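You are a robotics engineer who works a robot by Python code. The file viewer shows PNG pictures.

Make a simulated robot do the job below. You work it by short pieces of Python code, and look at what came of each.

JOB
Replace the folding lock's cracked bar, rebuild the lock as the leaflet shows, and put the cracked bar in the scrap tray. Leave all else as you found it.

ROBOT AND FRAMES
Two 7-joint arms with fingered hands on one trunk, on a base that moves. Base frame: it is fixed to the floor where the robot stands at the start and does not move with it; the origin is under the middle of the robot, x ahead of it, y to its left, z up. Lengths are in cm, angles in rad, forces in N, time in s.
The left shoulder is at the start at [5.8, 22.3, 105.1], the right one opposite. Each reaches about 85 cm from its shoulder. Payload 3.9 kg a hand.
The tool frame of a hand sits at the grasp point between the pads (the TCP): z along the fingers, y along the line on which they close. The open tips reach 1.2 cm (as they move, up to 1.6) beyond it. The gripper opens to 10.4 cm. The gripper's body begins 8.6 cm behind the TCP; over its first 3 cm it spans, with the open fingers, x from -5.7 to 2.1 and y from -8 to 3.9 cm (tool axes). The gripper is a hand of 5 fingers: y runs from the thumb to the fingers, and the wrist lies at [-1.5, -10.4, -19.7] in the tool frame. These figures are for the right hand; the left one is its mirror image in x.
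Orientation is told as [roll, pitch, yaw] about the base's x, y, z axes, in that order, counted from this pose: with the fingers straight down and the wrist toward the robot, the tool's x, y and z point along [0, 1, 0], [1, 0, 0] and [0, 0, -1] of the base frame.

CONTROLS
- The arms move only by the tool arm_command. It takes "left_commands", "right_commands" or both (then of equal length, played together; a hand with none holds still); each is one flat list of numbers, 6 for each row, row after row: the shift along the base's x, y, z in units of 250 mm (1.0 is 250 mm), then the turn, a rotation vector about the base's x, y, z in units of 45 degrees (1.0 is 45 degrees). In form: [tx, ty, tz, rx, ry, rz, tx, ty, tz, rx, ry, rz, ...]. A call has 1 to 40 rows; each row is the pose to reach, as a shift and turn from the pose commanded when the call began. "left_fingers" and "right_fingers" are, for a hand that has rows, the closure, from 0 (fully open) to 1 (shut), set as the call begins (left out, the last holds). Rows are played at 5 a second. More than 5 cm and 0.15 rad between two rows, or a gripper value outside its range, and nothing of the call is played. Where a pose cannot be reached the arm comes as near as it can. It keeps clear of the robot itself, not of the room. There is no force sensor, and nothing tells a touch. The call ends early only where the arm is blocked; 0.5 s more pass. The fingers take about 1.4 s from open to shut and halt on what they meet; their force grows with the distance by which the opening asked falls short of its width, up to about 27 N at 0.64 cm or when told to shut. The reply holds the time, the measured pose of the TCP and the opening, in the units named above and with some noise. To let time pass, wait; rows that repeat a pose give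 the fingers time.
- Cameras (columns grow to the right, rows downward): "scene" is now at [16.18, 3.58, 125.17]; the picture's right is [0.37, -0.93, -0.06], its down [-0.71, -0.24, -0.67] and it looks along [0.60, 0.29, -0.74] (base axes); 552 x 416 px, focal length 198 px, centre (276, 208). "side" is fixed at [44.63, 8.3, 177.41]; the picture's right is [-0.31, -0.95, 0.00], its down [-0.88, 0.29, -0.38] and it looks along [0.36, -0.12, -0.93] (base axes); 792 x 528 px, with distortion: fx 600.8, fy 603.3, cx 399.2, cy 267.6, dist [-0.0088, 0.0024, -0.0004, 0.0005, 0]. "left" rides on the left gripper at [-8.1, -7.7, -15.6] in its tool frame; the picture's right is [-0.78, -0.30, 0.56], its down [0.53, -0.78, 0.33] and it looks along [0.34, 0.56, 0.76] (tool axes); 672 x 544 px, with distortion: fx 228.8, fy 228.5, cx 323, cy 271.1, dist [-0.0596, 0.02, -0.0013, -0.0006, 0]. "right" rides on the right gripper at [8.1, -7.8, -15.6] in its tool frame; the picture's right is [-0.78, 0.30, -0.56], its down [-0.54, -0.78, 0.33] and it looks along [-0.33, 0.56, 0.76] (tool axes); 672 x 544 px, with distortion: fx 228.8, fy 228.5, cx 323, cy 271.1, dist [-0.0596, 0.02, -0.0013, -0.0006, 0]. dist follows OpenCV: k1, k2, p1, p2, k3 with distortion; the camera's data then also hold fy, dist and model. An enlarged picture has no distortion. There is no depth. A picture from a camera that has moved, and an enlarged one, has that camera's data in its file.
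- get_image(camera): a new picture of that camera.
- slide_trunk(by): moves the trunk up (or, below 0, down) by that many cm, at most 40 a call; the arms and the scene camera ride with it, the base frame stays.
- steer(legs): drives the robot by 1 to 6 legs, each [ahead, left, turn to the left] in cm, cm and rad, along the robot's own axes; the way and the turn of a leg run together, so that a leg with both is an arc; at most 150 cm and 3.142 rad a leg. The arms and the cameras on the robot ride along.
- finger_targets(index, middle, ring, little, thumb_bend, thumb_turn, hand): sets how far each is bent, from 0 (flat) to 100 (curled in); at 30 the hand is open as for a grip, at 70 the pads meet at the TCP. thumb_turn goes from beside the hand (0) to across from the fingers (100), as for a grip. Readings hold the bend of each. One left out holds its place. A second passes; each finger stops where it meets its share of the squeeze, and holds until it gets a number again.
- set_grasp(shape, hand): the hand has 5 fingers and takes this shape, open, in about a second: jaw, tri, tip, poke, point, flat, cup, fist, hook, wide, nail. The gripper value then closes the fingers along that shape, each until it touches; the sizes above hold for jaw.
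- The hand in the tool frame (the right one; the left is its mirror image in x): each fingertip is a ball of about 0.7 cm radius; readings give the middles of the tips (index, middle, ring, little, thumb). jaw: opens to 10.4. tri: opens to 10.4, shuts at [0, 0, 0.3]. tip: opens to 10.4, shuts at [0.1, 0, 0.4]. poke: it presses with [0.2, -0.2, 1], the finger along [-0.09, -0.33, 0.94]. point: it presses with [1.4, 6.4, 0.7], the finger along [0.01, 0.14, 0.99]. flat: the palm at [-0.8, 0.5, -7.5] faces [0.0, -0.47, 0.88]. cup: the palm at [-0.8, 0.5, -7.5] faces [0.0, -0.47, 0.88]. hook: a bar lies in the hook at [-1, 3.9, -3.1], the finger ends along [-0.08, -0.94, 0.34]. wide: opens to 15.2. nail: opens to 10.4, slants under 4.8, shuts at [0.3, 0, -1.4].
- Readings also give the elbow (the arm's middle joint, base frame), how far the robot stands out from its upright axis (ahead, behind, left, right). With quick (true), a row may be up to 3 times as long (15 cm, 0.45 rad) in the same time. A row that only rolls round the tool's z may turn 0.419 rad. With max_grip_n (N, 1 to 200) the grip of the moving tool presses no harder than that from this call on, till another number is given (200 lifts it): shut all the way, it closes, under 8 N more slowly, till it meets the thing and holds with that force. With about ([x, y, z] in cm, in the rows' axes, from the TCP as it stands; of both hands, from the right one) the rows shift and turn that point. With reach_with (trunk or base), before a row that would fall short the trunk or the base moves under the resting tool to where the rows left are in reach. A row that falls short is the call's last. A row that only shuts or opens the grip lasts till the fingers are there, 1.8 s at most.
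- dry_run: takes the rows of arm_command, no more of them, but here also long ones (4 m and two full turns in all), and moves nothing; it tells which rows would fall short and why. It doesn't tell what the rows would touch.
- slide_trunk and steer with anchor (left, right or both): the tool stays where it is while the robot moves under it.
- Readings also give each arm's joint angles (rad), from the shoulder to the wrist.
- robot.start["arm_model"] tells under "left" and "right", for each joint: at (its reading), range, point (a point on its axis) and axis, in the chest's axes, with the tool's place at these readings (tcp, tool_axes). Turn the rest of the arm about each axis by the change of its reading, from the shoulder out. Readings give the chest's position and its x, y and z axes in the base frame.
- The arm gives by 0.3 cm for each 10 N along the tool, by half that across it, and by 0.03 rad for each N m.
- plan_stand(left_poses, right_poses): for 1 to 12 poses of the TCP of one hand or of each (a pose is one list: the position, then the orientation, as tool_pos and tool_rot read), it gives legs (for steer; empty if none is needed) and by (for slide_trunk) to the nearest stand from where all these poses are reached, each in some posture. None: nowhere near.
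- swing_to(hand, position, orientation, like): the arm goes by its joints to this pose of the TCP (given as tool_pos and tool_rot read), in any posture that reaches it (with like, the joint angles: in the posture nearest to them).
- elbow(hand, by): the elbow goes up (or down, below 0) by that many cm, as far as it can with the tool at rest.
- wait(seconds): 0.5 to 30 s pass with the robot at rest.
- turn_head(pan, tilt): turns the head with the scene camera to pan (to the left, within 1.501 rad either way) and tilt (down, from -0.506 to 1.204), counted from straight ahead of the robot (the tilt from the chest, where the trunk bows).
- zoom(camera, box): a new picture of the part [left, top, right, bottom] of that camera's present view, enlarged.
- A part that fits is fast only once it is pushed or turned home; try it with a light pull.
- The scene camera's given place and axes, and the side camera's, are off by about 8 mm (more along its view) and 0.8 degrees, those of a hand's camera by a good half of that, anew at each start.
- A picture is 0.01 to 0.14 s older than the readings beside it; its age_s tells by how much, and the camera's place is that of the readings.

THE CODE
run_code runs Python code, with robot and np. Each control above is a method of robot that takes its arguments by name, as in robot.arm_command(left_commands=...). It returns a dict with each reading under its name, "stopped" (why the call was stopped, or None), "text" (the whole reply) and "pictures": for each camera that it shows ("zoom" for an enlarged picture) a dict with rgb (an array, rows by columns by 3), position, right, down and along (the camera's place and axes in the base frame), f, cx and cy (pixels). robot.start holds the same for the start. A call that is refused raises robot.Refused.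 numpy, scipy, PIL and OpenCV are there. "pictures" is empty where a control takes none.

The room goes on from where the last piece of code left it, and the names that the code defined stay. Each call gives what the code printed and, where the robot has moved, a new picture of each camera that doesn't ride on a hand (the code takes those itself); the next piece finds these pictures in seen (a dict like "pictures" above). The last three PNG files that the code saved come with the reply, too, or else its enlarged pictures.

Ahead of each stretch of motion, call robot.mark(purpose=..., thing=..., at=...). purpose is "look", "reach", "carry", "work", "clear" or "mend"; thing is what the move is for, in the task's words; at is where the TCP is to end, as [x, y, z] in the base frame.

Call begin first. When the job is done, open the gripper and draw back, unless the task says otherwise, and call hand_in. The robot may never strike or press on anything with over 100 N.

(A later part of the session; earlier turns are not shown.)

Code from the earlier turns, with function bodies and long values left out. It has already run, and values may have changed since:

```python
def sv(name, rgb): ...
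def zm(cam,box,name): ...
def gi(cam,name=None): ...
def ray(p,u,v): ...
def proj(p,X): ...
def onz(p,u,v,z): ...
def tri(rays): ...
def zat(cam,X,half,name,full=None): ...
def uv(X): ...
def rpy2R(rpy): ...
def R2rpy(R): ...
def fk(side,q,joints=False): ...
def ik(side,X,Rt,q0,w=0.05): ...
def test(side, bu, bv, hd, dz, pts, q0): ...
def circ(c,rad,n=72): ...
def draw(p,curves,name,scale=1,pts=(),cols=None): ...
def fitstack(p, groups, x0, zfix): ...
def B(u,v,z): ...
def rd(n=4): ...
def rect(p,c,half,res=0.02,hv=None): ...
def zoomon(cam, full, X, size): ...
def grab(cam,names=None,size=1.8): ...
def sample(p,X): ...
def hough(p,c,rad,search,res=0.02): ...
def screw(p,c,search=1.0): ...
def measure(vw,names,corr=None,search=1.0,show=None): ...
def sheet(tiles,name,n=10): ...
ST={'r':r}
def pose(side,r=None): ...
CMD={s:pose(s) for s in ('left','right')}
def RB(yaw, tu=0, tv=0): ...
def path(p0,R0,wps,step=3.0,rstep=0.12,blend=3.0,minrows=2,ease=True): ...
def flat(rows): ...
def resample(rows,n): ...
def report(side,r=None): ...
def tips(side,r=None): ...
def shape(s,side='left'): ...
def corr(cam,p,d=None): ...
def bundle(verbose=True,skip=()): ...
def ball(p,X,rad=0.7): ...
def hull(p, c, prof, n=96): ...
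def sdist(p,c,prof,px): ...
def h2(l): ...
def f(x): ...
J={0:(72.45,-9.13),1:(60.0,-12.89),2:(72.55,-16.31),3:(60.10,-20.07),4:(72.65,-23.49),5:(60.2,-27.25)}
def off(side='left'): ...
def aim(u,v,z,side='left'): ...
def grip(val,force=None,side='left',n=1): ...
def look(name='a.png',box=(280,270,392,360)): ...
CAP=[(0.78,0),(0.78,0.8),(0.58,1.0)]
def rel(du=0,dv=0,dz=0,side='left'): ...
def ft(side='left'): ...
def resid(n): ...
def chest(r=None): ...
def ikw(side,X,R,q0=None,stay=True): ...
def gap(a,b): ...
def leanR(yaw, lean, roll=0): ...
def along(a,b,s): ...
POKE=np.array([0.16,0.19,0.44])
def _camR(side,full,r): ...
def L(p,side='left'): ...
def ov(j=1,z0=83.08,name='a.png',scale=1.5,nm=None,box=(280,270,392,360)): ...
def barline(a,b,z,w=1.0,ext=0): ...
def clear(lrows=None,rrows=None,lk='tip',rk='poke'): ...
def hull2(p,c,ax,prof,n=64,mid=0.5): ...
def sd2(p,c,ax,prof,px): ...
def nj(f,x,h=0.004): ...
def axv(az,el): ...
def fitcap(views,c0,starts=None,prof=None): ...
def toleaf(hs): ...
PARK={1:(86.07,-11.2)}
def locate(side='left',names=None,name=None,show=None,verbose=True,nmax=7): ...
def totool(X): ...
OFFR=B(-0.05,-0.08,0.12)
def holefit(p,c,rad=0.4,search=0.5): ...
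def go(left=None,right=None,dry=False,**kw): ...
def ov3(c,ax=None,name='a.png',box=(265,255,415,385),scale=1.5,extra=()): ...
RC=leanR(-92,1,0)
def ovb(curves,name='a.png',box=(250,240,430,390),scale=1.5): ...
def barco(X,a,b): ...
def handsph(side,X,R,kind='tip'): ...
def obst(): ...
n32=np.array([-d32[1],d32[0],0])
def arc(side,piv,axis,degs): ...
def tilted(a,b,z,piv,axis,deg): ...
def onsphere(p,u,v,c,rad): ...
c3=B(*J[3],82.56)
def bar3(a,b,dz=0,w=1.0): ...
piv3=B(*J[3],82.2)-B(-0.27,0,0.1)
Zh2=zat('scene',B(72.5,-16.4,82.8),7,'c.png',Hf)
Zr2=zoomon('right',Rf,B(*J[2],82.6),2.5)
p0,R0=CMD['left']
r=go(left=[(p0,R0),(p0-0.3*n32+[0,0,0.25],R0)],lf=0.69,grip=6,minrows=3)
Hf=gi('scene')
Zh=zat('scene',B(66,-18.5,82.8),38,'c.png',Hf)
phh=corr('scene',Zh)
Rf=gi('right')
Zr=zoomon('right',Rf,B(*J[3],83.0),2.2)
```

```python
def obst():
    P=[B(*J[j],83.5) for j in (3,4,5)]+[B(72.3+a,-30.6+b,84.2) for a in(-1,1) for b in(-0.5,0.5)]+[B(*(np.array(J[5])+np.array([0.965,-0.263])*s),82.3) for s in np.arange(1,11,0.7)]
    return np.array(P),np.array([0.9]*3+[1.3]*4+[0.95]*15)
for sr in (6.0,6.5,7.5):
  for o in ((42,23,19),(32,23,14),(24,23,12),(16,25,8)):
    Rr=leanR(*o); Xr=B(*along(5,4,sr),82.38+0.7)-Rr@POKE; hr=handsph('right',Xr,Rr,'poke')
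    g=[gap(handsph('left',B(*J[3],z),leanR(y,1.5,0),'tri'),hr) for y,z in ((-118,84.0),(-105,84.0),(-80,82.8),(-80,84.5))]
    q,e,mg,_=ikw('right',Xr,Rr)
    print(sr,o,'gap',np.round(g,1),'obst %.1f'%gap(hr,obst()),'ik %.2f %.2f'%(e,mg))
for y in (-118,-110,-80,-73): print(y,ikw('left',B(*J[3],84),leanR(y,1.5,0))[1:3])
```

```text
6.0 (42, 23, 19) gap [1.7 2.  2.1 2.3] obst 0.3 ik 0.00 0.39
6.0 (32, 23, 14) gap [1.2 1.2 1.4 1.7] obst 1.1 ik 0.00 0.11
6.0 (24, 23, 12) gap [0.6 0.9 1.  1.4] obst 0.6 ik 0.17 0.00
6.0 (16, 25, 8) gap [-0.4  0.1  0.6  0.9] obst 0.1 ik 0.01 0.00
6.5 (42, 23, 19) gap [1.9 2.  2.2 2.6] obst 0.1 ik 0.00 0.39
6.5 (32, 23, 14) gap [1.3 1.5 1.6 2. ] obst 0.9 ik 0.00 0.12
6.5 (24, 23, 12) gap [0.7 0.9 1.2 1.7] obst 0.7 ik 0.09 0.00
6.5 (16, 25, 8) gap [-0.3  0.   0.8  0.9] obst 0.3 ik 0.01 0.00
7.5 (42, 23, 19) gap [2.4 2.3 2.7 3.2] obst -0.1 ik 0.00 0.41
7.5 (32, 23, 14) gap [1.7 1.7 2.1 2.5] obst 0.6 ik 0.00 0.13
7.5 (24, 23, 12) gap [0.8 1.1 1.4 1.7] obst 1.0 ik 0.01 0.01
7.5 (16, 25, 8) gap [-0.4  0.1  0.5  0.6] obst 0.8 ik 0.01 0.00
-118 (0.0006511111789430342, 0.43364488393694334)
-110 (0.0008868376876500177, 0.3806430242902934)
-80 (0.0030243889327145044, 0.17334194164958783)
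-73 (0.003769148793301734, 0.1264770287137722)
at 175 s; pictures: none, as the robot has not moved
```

```python
RH=leanR(32,23,14); Xh=B(*along(5,4,7.2),82.38+0.7)-RH@POKE
RC3=leanR(-116,1.5,0); OFF=B(-0.2,0.05,0.15)
g3=B(*J[3],84.04)-RC3@np.array([0,0.06,0])
rw=[(rel(0,0,2.6,'right'),CMD['right'][1]),(Xh-OFFR+[0,0,3.0],RH),(Xh-OFFR+[0,0,1.2],RH)]
lw=[(rel(0,0,3.6),CMD['left'][1]),(B(64.5,-16.5,86.6),leanR(-95,1.5,0)),(g3-OFF+[0,0,2.4],RC3),(g3-OFF+[0,0,1.5],RC3)]
lr=path(*CMD['left'],lw,step=2.5); rr=path(*CMD['right'],rw,step=1.8,blend=1.5)
n=max(len(lr)+1,len(rr)); lr2=np.vstack([np.zeros((n-len(lr),6)),lr]); rr2=np.vstack([rr,np.repeat(rr[-1:],n-len(rr),0)])
cl=clear(lr2,rr2,'tri'); print(len(lr),len(rr),cl)
if min(cl)>0.9:
    robot.mark(purpose='reach',thing='cap of joint 3',at=[float(x) for x in g3])
    r=go(left=lr2,right=rr2,lf=0.72,grip=3)
    print(r['left_fingertips'],r['left_bend'])
    Z=ov3(B(*J[3],83.68),None,box=(255,225,435,385))
    print('right tip',barco(tips('right')[0],J[5],J[4]))
    Rf=gi('right'); Zr=zoomon('right',Rf,B(*J[3],83.5),3); sv('b.png',Zr['rgb'])
```

```text
10 7 [2.0, 2.0, 2.1, 1.6, 2.2, 2.6, 3.2, 2.4, 1.8, 1.5, 1.4]
left t 177.6 uvz [ 59.991 -20.158  85.55 ] yaw -115.8 err [-0.336 -0.092  0.162] [-0.    -0.006  0.003] w 3.11 stop None
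right t 177.6 uvz [ 67.245 -25.342  84.65 ] yaw 26.3 err [0.272 0.13  0.208] [-0.005 -0.007 -0.001] w 0.0 stop None
[[-0.84, 2.23, 0.45], [0.89, 2.25, 0.39], [2.53, -0.72, -5.46], [3.59, -0.81, -6.1], [-0.08, -2.31, 0.31]] [59.0, 59.0, 95.0, 96.0, 58.0, 100.0]
locate ['sNL', 'bFR', 'rNR'] chi2 6.0 tool [ 60.119 -20.007  85.465] minus reading [ 0.128  0.15  -0.085] minus cmd [-0.207  0.059  0.077]
index [ 58.391 -21.663  85.073] middle [ 59.941 -22.431  85.143] thumb [ 61.048 -17.901  85.09 ]
right tip [[ 7.36   0.08  84.327]]
at 178 s; pictures: scene, side, a.png, b.png
```

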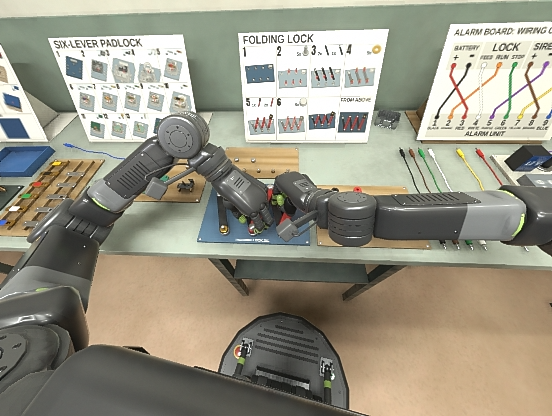

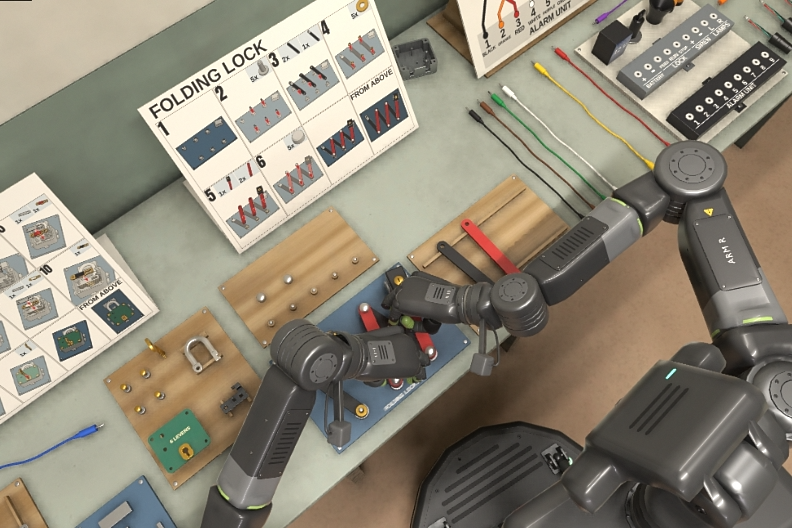

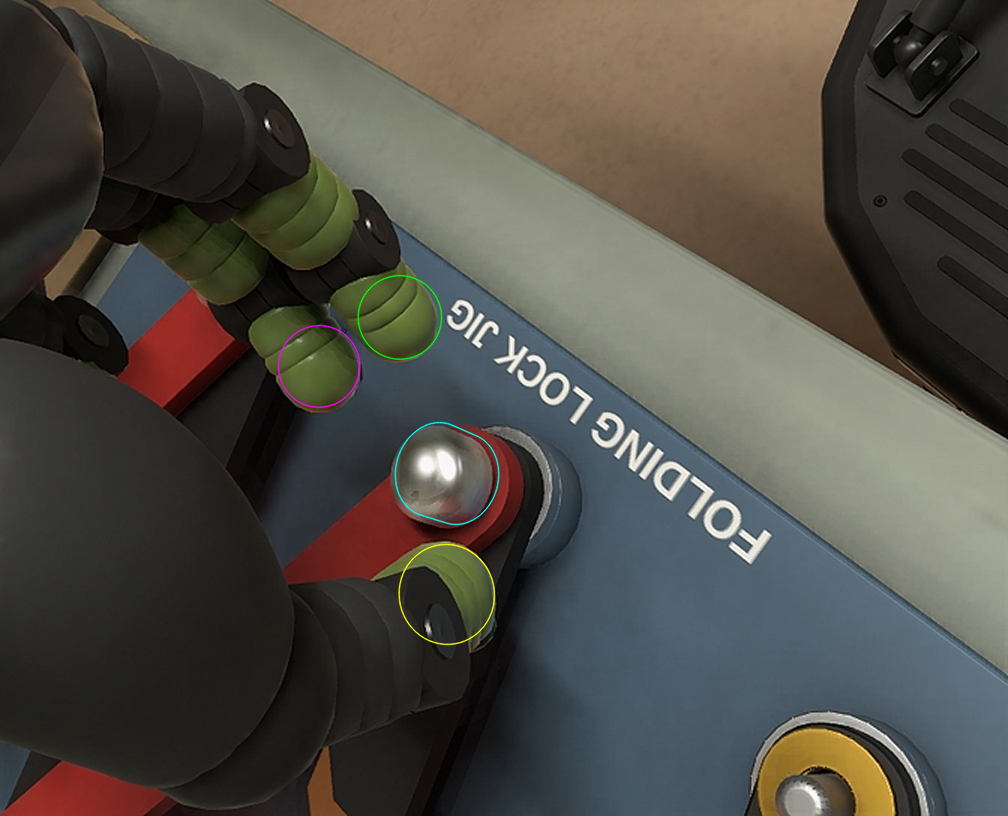

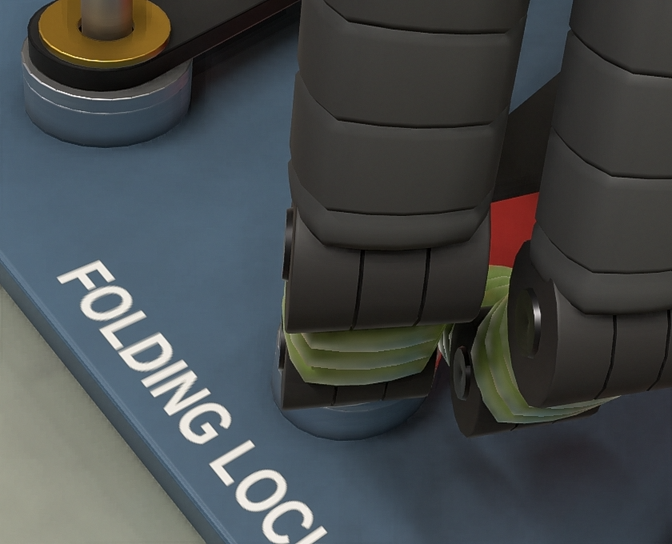

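```python
r=go(left=[(rel(0.05,0,-1.48),RC3)],minrows=3)
r=go(left=np.zeros((3,6)),lf=0.93,grip=3)
print(r['left_fingertips'],r['left_bend'])
Z=ov3(B(*J[3],83.68),None,'b.png',box=(280,260,410,370))
robot.mark(purpose='carry',thing='cap of joint 3',at=[float(x) for x in B(86,-22,81.7)])
r=go(left=[(rel(0,0,1.5),RC3)],minrows=4)
print(r['left_fingertips'],r['left_bend'])
Z=ov3(B(*J[3],85.18),None,box=(280,260,410,370))
```

```text
left t 178.7 uvz [ 60.142 -20.098  84.05 ] yaw -116.2 err [-0.234 -0.032  0.142] [-0.003 -0.006 -0.003] w 3.11 stop None
left t 180.2 uvz [ 60.143 -20.152  84.06 ] yaw -116.2 err [-0.233 -0.086  0.152] [-0.003 -0.006 -0.003] w 1.37 stop None
[[-0.83, 1.28, 0.37], [0.95, 1.23, 0.33], [2.41, -0.59, -6.16], [3.64, -0.68, -6.72], [0.07, -1.12, 0.23]] [66.0, 66.0, 99.0, 100.0, 65.0, 100.0]
locate ['sNL'] chi2 1.7 tool [ 60.11  -20.009  83.962] minus reading [-0.033  0.142 -0.098] minus cmd [-0.266  0.057  0.053]
index [ 58.798 -20.801  83.623] middle [ 60.417 -21.541  83.671] thumb [ 60.666 -19.042  83.701]
left t 181.4 uvz [ 60.13  -20.158  85.56 ] yaw -116.2 err [-0.246 -0.091  0.152] [-0.002 -0.006 -0.003] w 1.08 stop None
[[-0.89, 1.19, 0.38], [0.9, 1.2, 0.31], [2.41, -0.59, -6.16], [3.64, -0.68, -6.72], [-0.07, -1.07, 0.2]] [66.0, 67.0, 99.0, 100.0, 66.0, 100.0]
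locate ['sNL', 'bNR', 'bFR', 'rNR'] chi2 3.1 tool [ 60.093 -20.048  85.585] minus reading [-0.037  0.109  0.025] minus cmd [-0.283  0.018  0.176]
index [ 58.767 -20.735  85.236] middle [ 60.37  -21.53   85.315] thumb [ 60.5   -19.063  85.352]
at 181 s; pictures: scene, side, b.png, a.png
```

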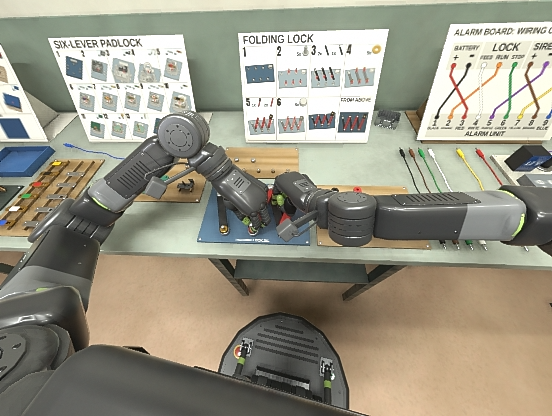

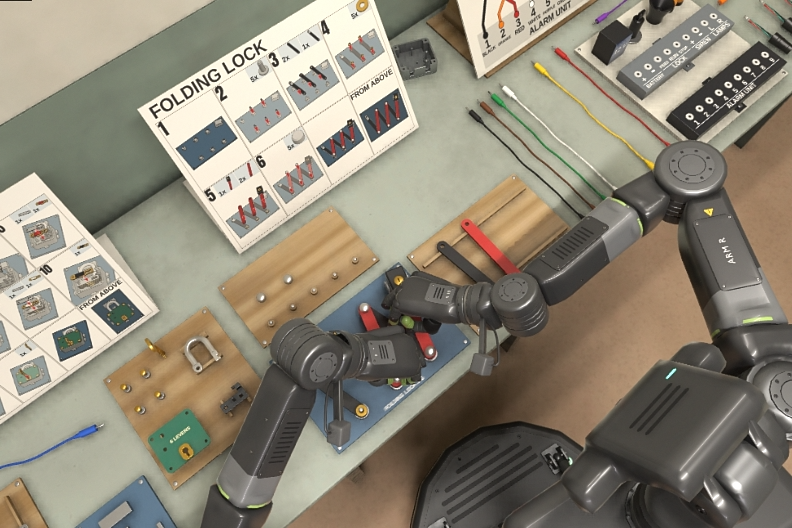

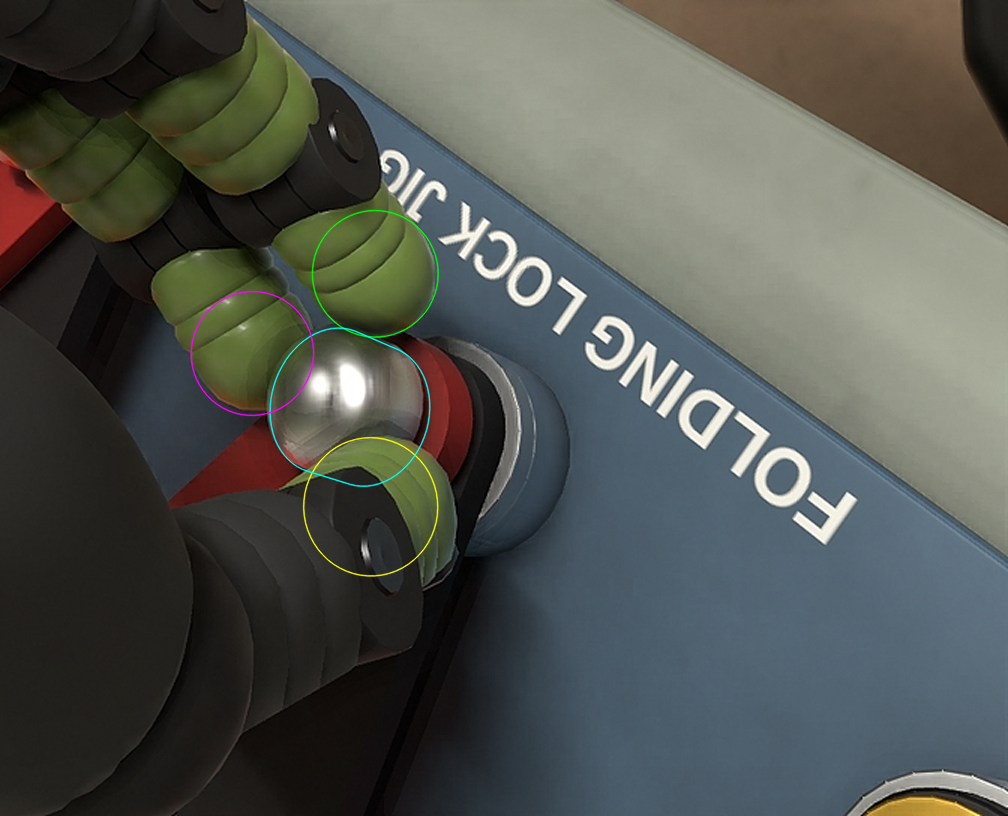

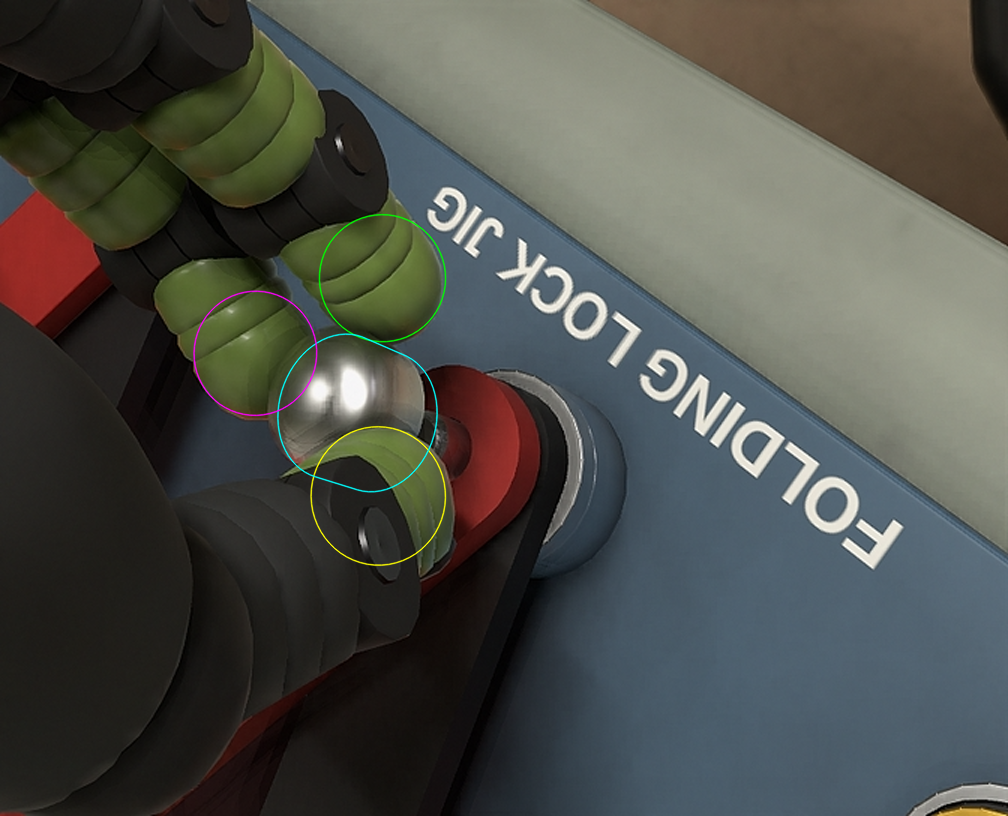

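```python
OFFB=B(-0.3,-0.03,0.1)
def setcap(spot,via,R=None,step=3.0):
    R=RC if R is None else R
    tg=B(spot[0],spot[1]+0.12,81.72)-OFFB
    rows=path(*CMD['left'],via+[(tg+[0,0,2.6],R),(tg+[0,0,0.5],R)],step=step)
    last=rows[-1].copy(); a=last.copy(); a[2]-=0.3; b=last.copy(); b[2]-=0.5
    return np.vstack([rows,a,b])
rows=setcap((86,-22),[(rel(0.3,1.5,1.2),leanR(-112,1.5,0)),(B(66,-14.5,87.0),leanR(-100,1,0)),(B(77,-16,86.5),RC)])
cl=clear(rows,None,'tri'); print(cl)
if min(cl)>1.2:
    r=go(left=rows)
    robot.mark(purpose='clear',thing='cap of joint 3',at=[float(x) for x in rel(0,0,2.5)])
    r=go(left=np.zeros((2,6)),lf=0.74)
    print(r['left_fingertips'],r['left_bend'])
    Z=ov3(B(86,-22,81.08),None,box=(280,265,400,365))
    Hf=gi('scene'); Zh=zat('scene',B(85,-18,81),30,'b.png',Hf)
```

```text
[1.9, 2.7, 4.2, 4.4, 4.6, 5.1, 6.7, 8.2, 9.6, 11.1, 12.8, 13.6, 13.5, 13.5, 13.5]
left t 184.8 uvz [ 86.224 -21.969  81.73 ] yaw -92.2 err [-0.076 -0.119  0.11 ] [ 0.001 -0.005 -0.003] w 1.08 stop None
left t 186.5 uvz [ 86.083 -22.086  81.89 ] yaw -92.2 err [-0.217 -0.236  0.27 ] [ 0.002 -0.005 -0.003] w 2.85 stop None
[[-0.93, 1.97, 0.41], [0.9, 2.04, 0.48], [2.5, -0.65, -5.58], [3.63, -0.76, -6.13], [-0.03, -2.41, 0.29]] [60.0, 60.0, 95.0, 96.0, 58.0, 100.0]
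locate ['bNR', 'sFR', 'rFL'] chi2 0.8 tool [ 86.007 -21.953  81.797] minus reading [-0.075  0.133 -0.093] minus cmd [-0.293 -0.103  0.177]
index [ 85.003 -23.891  81.412] middle [ 86.829 -24.034  81.355] thumb [ 86.074 -19.549  81.468]
at 187 s; pictures: scene, side, a.png, b.png
```

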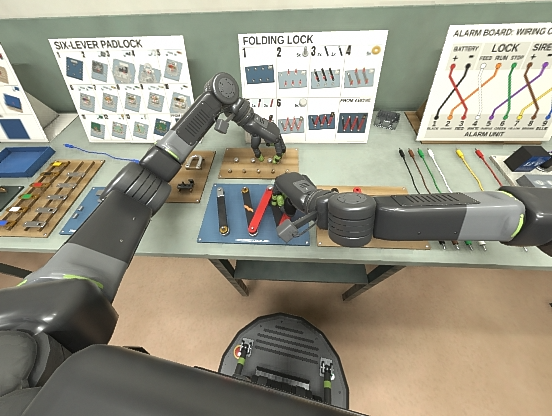

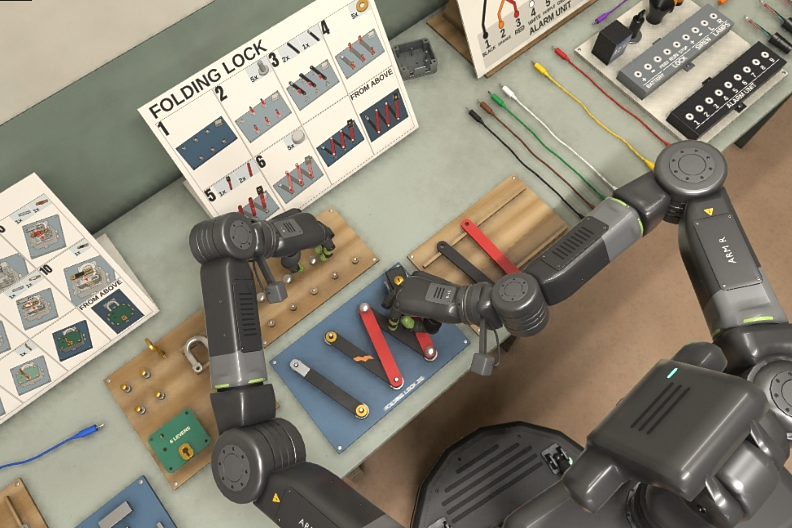

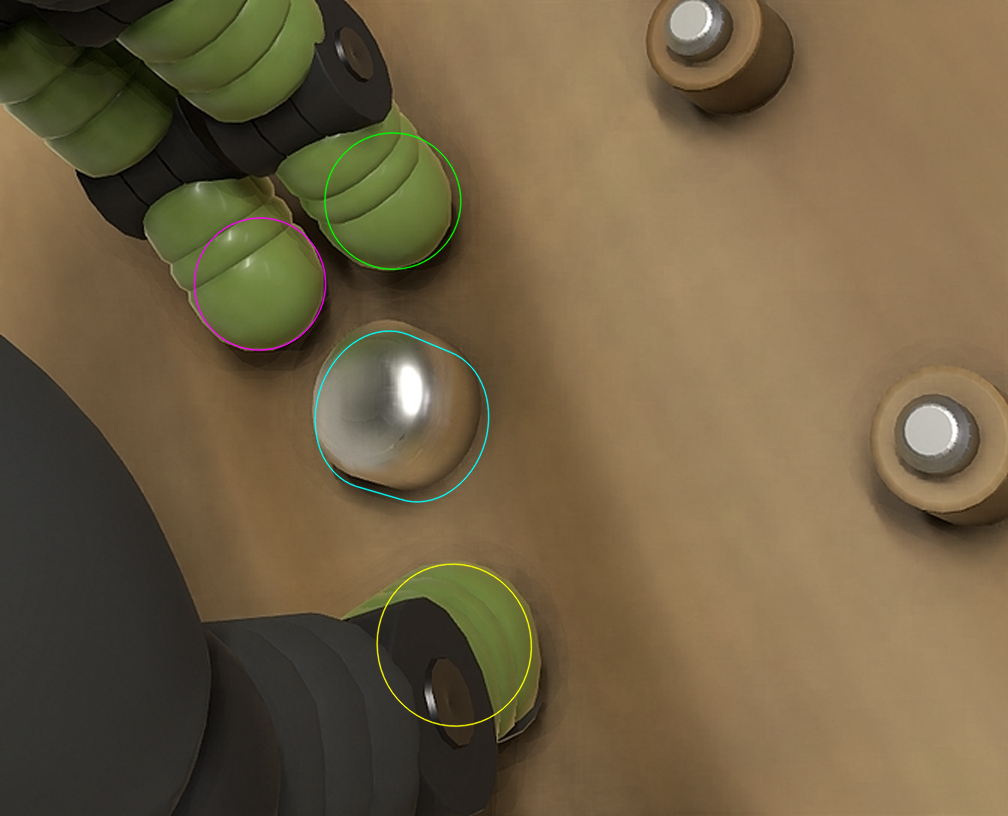

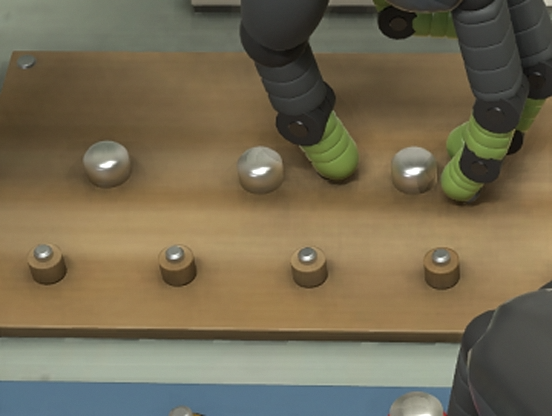

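```python
PARK[3]=(86.05,-22.1)
RE=leanR(-78,1.5,0); OFF=B(-0.22,0.05,0.15)
ge=B(*J[3],82.45+0.36)
lw=[(rel(0,0,2.2),RC),(B(80,-17.5,86.5),leanR(-90,1,0)),(B(66,-14.8,87.0),leanR(-82,1.5,0)),(ge-OFF+[0,0,3.4],RE),(ge-OFF+[0,0,2.0],RE)]
lr=path(*CMD['left'],lw,step=3.0)
n=len(lr); rr=np.zeros((n,6)); rr[-5:,2]=[-0.4,-0.9,-1.4,-1.75,-1.9]; rr[-5:,:2]=np.outer([0.3,0.6,0.9,1,1],B(-0.15,-0.08,0)[:2])
cl=clear(lr,rr,'tri'); print(cl)
if min(cl)>1.3:
    robot.mark(purpose='reach',thing='near end of the second red bar (to lever cap 4 loose)',at=[float(x) for x in ge])
    r=go(left=lr,right=rr,lf=0.62,grip=12); report('right')
    print(r['left_fingertips'],r['left_bend'])
    Z,tp=ovb([barline(J[3],J[4],83.08)],box=(240,215,450,385)); print(barco(tp[[0,1,4]],J[3],J[4]))
    print('right tip',barco(tips('right')[0],J[5],J[4]))
    Hf=gi('scene'); Zh=zat('scene',B(64,-22,83),45,'b.png',Hf)
```

```text
[13.6, 12.9, 11.4, 10.0, 8.2, 6.5, 4.9, 4.2, 4.2, 3.3, 2.8, 2.6, 2.4]
left t 190.3 uvz [ 60.156 -20.146  85.   ] yaw -78.0 err [-0.164 -0.026  0.34 ] [ 0.002 -0.001  0.001] w 3.84 stop None
right t 190.3 uvz [ 66.908 -25.577  83.28 ] yaw 26.2 err [ 0.085 -0.025  0.738] [ 0.001 -0.009 -0.002] w 0.0 stop None
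right t 190.3 uvz [ 66.908 -25.577  83.28 ] yaw 26.2 err [ 0.085 -0.025  0.738] [ 0.001 -0.009 -0.002] w 0.0 stop None
[[-0.89, 2.56, 0.44], [0.89, 2.56, 0.4], [2.5, -0.65, -5.58], [3.63, -0.76, -6.13], [-0.03, -2.79, 0.26]] [55.0, 55.0, 95.0, 96.0, 55.0, 100.0]
locate ['sNL', 'sNR', 'rNL', 'sFL', 'bNL', 'bFL', 'rNR'] chi2 1.9 tool [ 60.093 -19.986  84.901] minus reading [-0.062  0.16  -0.099] minus cmd [-0.227  0.134  0.241]
index [ 59.763 -22.685  84.52 ] middle [ 61.503 -22.311  84.565] thumb [ 59.482 -17.271  84.575]
[[ 0.362 -2.612 84.52 ]
 [ 1.943 -1.794 84.565]
 [-1.332  2.538 84.575]]
right tip [[ 6.975 -0.033 83.076]]
at 190 s; pictures: scene, side, a.png, b.png
```

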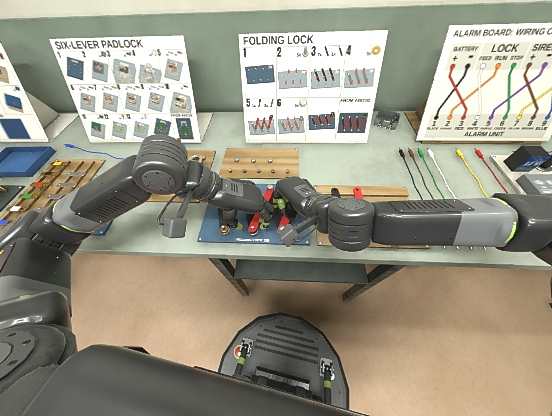

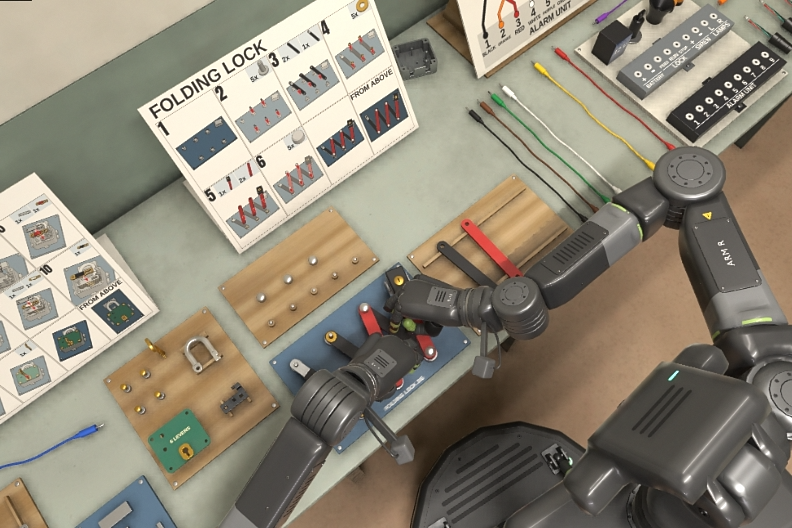

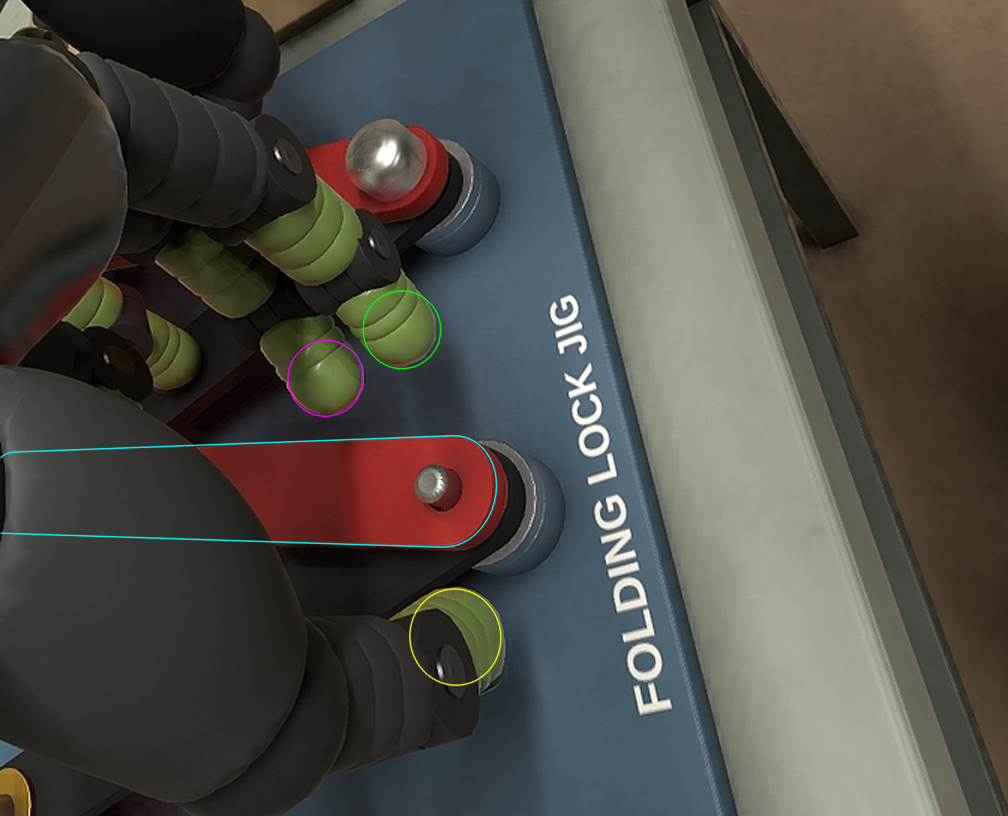

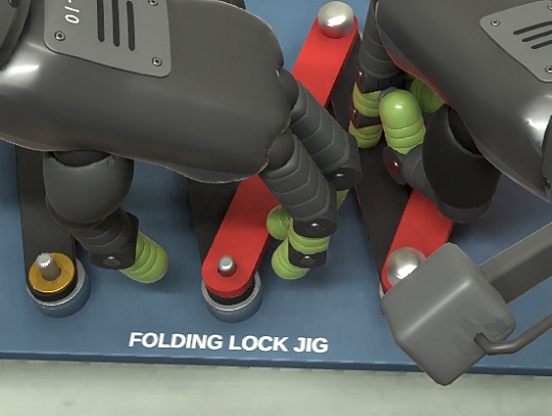

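```python
r=go(left=[(rel(0,-0.13,-2.1),RE)],minrows=3)
Z,tp=ovb([barline(J[3],J[4],83.08)],'b.png',box=(270,255,410,370)); print(barco(tp[[0,1,4]],J[3],J[4]))
zt=tp[[0,1,4],2].mean(); print(zt)
if abs(zt-82.46)<0.12:
    robot.mark(purpose='work',thing='cap of joint 4 (lever it loose with the red bar)',at=[float(x) for x in rel(0,0,0.7)])
    r=robot.finger_targets(index=67,middle=61,thumb_bend=66,hand='left'); ST['r']=r
    print(r['left_fingertips'],r['left_bend'],r['t'])
    Z,tp=ovb([barline(J[3],J[4],83.08)],box=(270,255,410,370)); print(barco(tp[[0,1,4]],J[3],J[4]))
    Hf=gi('scene'); Zh=zat('scene',B(60.5,-20.3,82.7),18,'c.png',Hf)
```

```text
left t 191.3 uvz [ 60.173 -20.324  82.75 ] yaw -78.0 err [-0.147 -0.074  0.19 ] [ 0.002 -0.001  0.001] w 3.84 stop None
locate ['sNR', 'rNL', 'sFL', 'bNL'] chi2 1.8 tool [ 60.07  -20.214  82.742] minus reading [-0.103  0.11  -0.008] minus cmd [-0.25   0.036  0.182]
index [ 59.734 -22.913  82.364] middle [ 61.475 -22.542  82.408] thumb [ 59.463 -17.498  82.413]
[[ 0.395 -2.839 82.364]
 [ 1.977 -2.023 82.408]
 [-1.291  2.314 82.413]]
82.39507752689379
[[-0.73, 1.55, 0.48], [1.0, 1.69, 0.31], [2.5, -0.65, -5.58], [3.63, -0.76, -6.13], [-0.21, -1.0, 0.28]] [62.0, 63.0, 95.0, 96.0, 68.0, 100.0] 192.6
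locate ['sNR', 'rNL', 'sFL', 'bNL', 'rNR'] chi2 1.6 tool [ 59.953 -20.094  82.861] minus reading [-0.032  0.104  0.021] minus cmd [-0.367  0.156  0.301]
index [ 59.567 -21.772  82.412] middle [ 61.287 -21.543  82.589] thumb [ 59.54  -19.166  82.56 ]
[[-0.066 -1.782 82.412]
 [ 1.533 -1.109 82.589]
 [-0.778  0.725 82.56 ]]
at 193 s; pictures: scene, side, b.png, a.png, c.png
```

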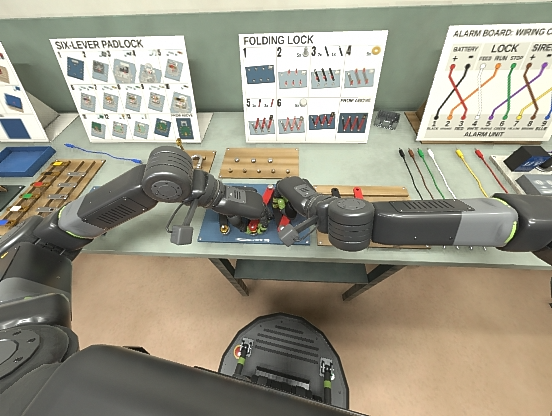

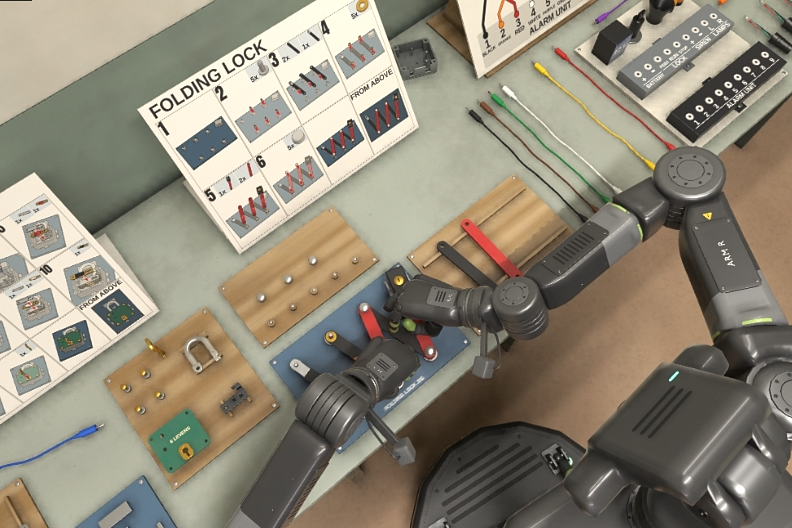

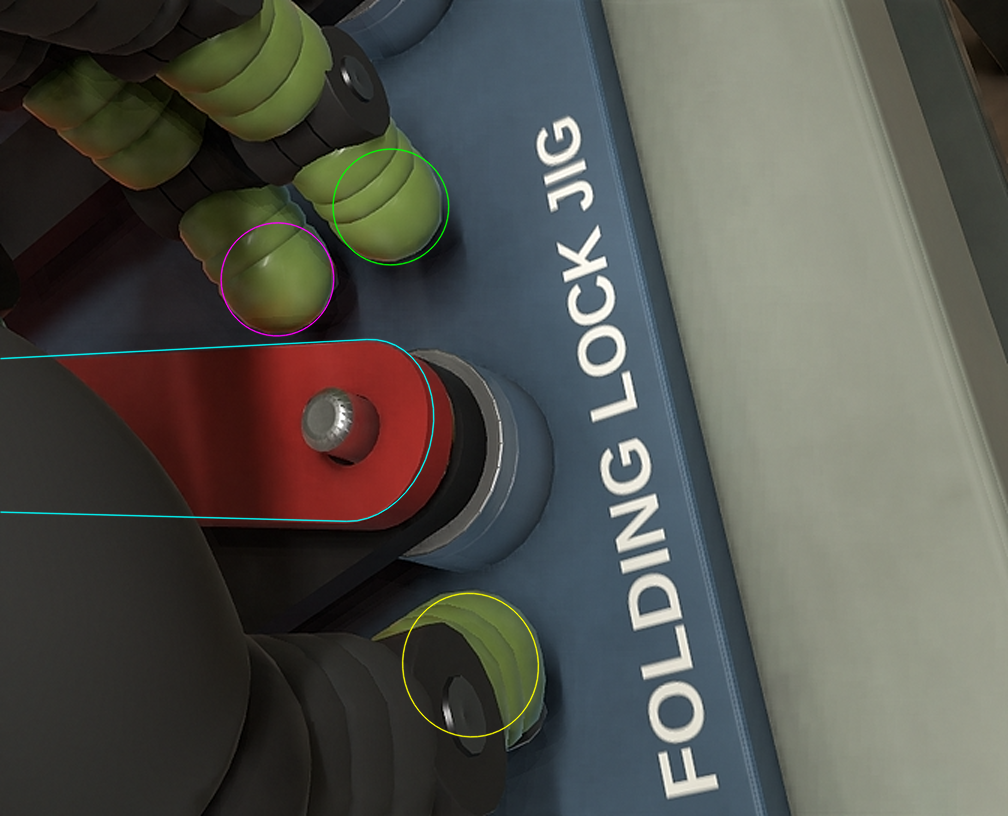

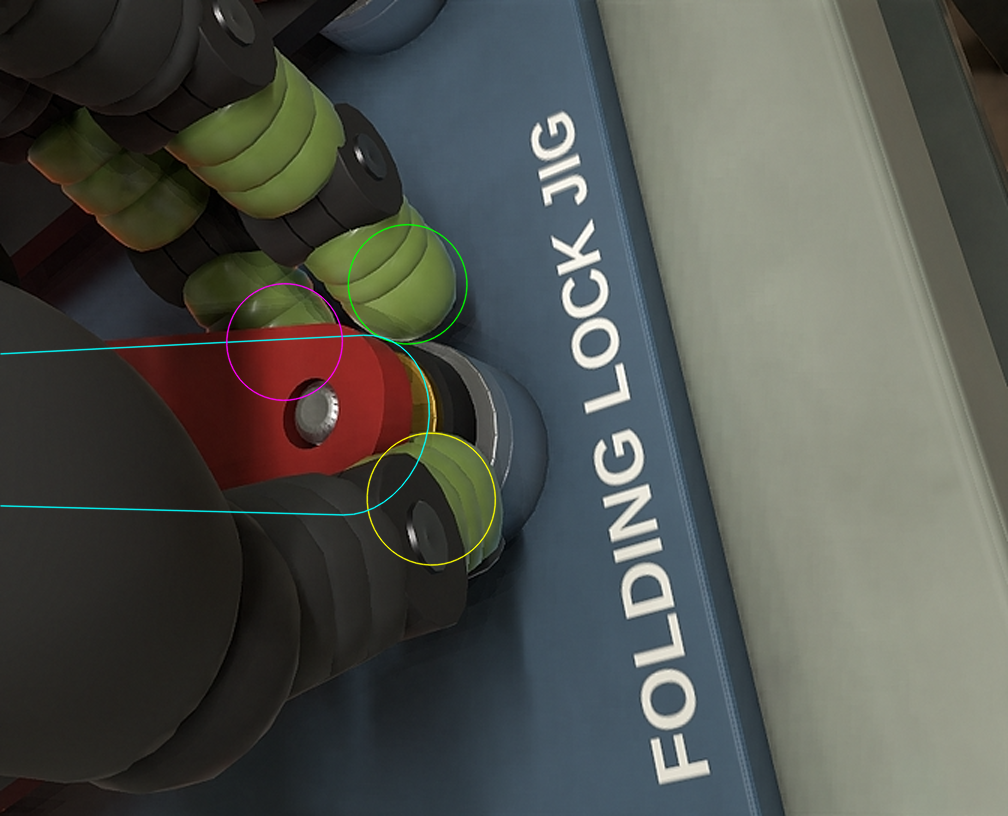

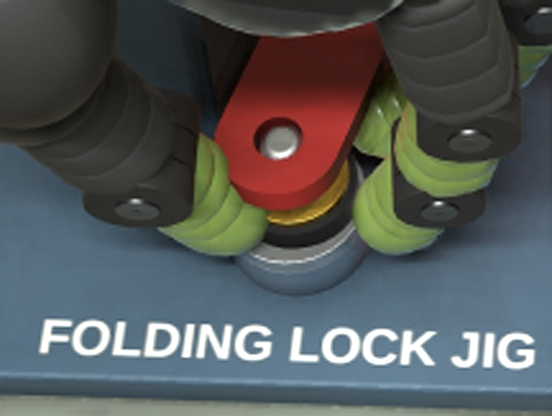

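```python
d34=B(*(along(3,4,1)-along(3,4,0)),0); n34=np.array([-d34[1],d34[0],0])
piv4=B(*J[4],82.7)-B(-0.25,0.05,0.2)
r=go(left=arc('left',piv4,n34,[0.8,1.7,2.5,3.1]))
print(r['left_fingertips'],r['left_bend']); report('right')
Z,tp=ovb([bar3(B(*along(3,4,0.1),84.55),B(*J[4],83.1))],box=(270,255,410,370)); print(barco(tp[[0,1,4]],J[3],J[4]))
Hf=gi('scene'); Zh=zat('scene',B(60.5,-20.3,83.2),18,'c.png',Hf); p=corr('scene',Zh)
draw(p,[bar3(B(*along(3,4,0.1),84.55),B(*J[4],83.1)),circ(B(*along(3,4,0.1),84.55),0.4),circ(B(*J[3],82.58),0.85)],'c.png',1.5)
Zh4=zat('scene',B(*J[4],83.2),10,'b.png',Hf)
```

```text
left t 193.9 uvz [ 60.228 -20.377  83.22 ] yaw -78.1 err [-0.114 -0.121 -0.043] [-0.    -0.006 -0.003] w 1.14 stop None
[[-0.63, 1.25, 0.42], [1.1, 2.21, 0.49], [2.5, -0.65, -5.58], [3.63, -0.76, -6.13], [-0.03, -1.31, 0.42]] [65.0, 58.0, 95.0, 96.0, 68.0, 100.0]
right t 193.9 uvz [ 66.943 -25.515  83.41 ] yaw 26.2 err [0.12  0.037 0.868] [ 0.004 -0.012 -0.002] w 0.0 stop None
locate ['sNR', 'rNL', 'sFL', 'bNL', 'rNR'] chi2 0.8 tool [ 60.087 -20.271  83.295] minus reading [-0.14   0.106  0.075] minus cmd [-0.254 -0.015  0.032]
index [ 59.714 -21.63   82.907] middle [ 61.601 -22.212  82.769] thumb [ 59.77  -19.001  82.871]
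[[ 0.037 -1.606 82.907]
 [ 2.011 -1.672 82.769]
 [-0.599  0.945 82.871]]
at 194 s; pictures: scene, side, a.png, c.png, b.png
```

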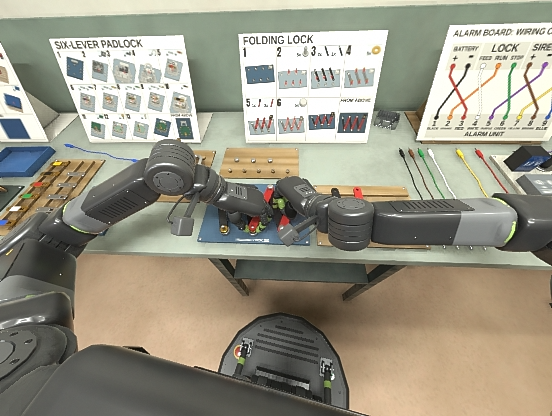

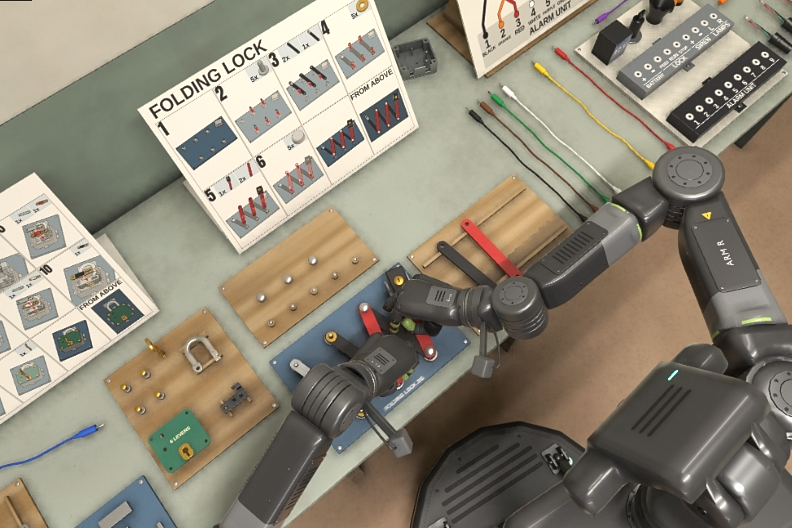

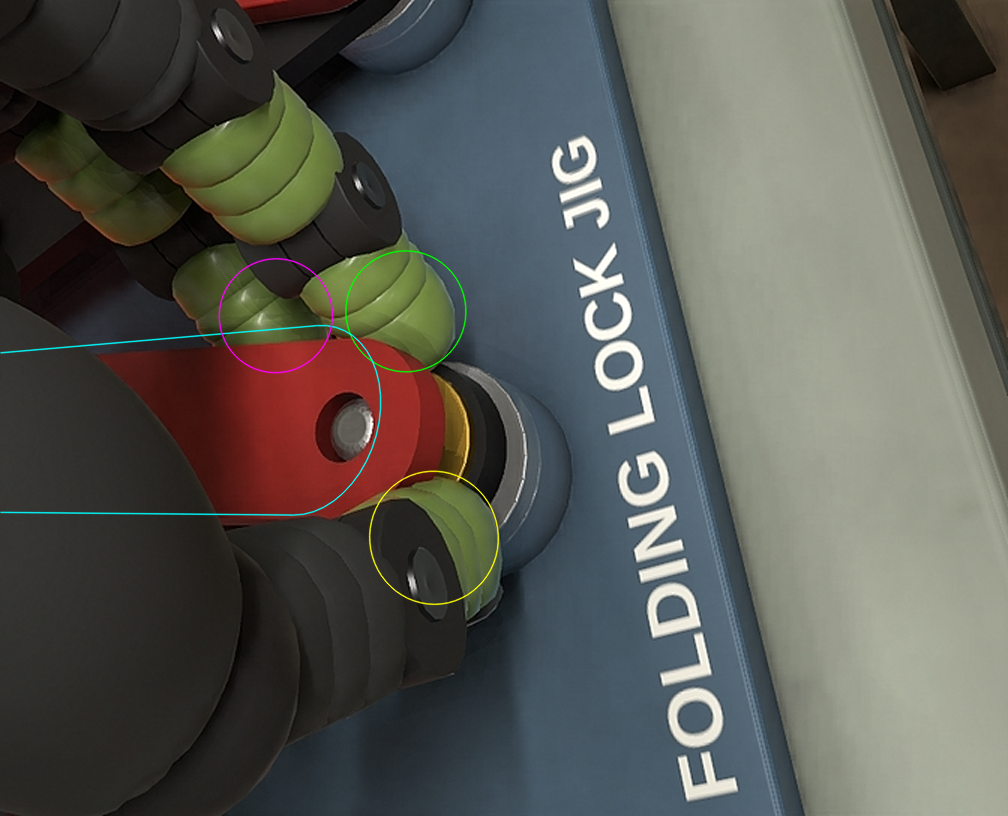

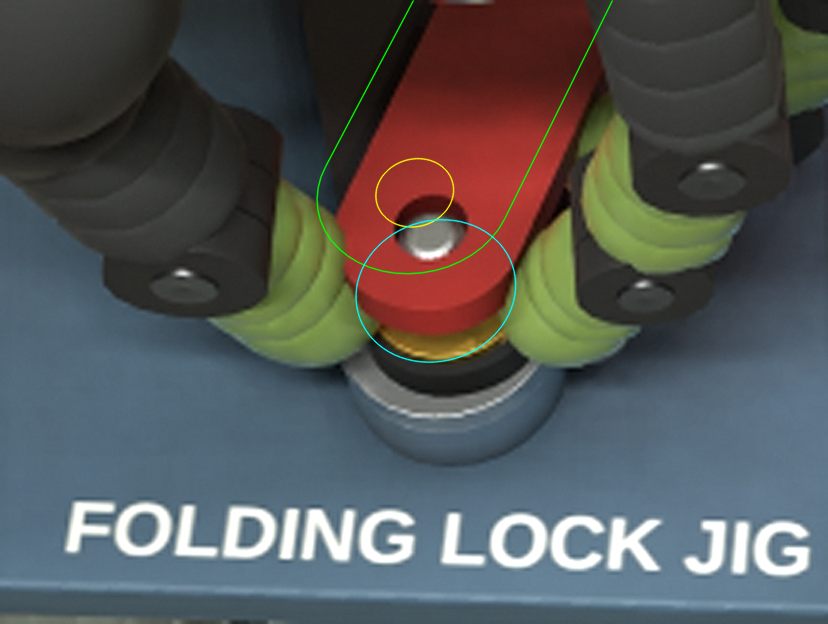

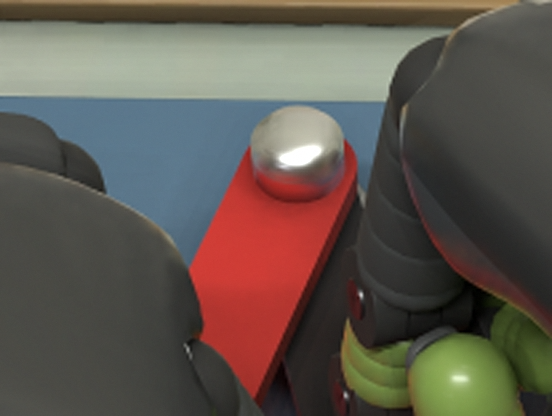

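```python
r=go(left=arc('left',piv4,n34,[0.7,1.3]),grip=25)
r=robot.finger_targets(index=68,middle=63,thumb_bend=67,hand='left'); ST['r']=r
print(r['left_fingertips'],r['left_bend']); report('left'); report('right')
Z,tp=ovb([bar3(B(*along(3,4,0.1),84.55),B(*J[4],83.1))],box=(270,255,410,370)); print(barco(tp[[0,1,4]],J[3],J[4]))
Hf=gi('scene'); Zh=zat('scene',B(60.5,-20.3,83.2),18,'c.png',Hf); p=corr('scene',Zh)
draw(p,[bar3(B(*along(3,4,0.1),84.55),B(*J[4],83.1)),circ(B(*along(3,4,0.1),84.55),0.4),circ(B(*J[3],82.58),0.85)],'c.png',1.5)
Zh4=zat('scene',B(*J[4],83.2),10,'b.png',Hf)
```

```text
left t 195.8 uvz [ 60.137 -20.278  83.71 ] yaw -78.1 err [-0.224 -0.017  0.153] [ 0.003 -0.008 -0.003] w 1.28 stop None
[[-0.64, 1.01, 0.35], [1.05, 1.74, 0.47], [2.57, -0.74, -5.65], [3.63, -0.76, -6.13], [0.0, -1.35, 0.44]] [67.0, 62.0, 95.0, 96.0, 67.0, 100.0]
left t 197.2 uvz [ 60.087 -20.27   83.72 ] yaw -78.2 err [-0.274 -0.008  0.163] [ 0.003 -0.008 -0.005] w 1.03 stop None
right t 197.2 uvz [ 66.968 -25.449  83.28 ] yaw 26.3 err [0.145 0.102 0.738] [ 0.001 -0.007  0.002] w 0.0 stop None
locate ['sNR', 'rNL', 'sFL', 'bNL', 'rNR'] chi2 1.4 tool [ 60.016 -20.275  83.676] minus reading [-0.071 -0.006 -0.044] minus cmd [-0.345 -0.014  0.119]
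index [ 59.578 -21.398  83.359] middle [ 61.372 -21.765  83.134] thumb [ 59.712 -18.957  83.245]
[[-0.154 -1.418 83.359]
 [ 1.673 -1.301 83.134]
 [-0.667  0.971 83.245]]
at 197 s; pictures: scene, side, a.png, c.png, b.png
```

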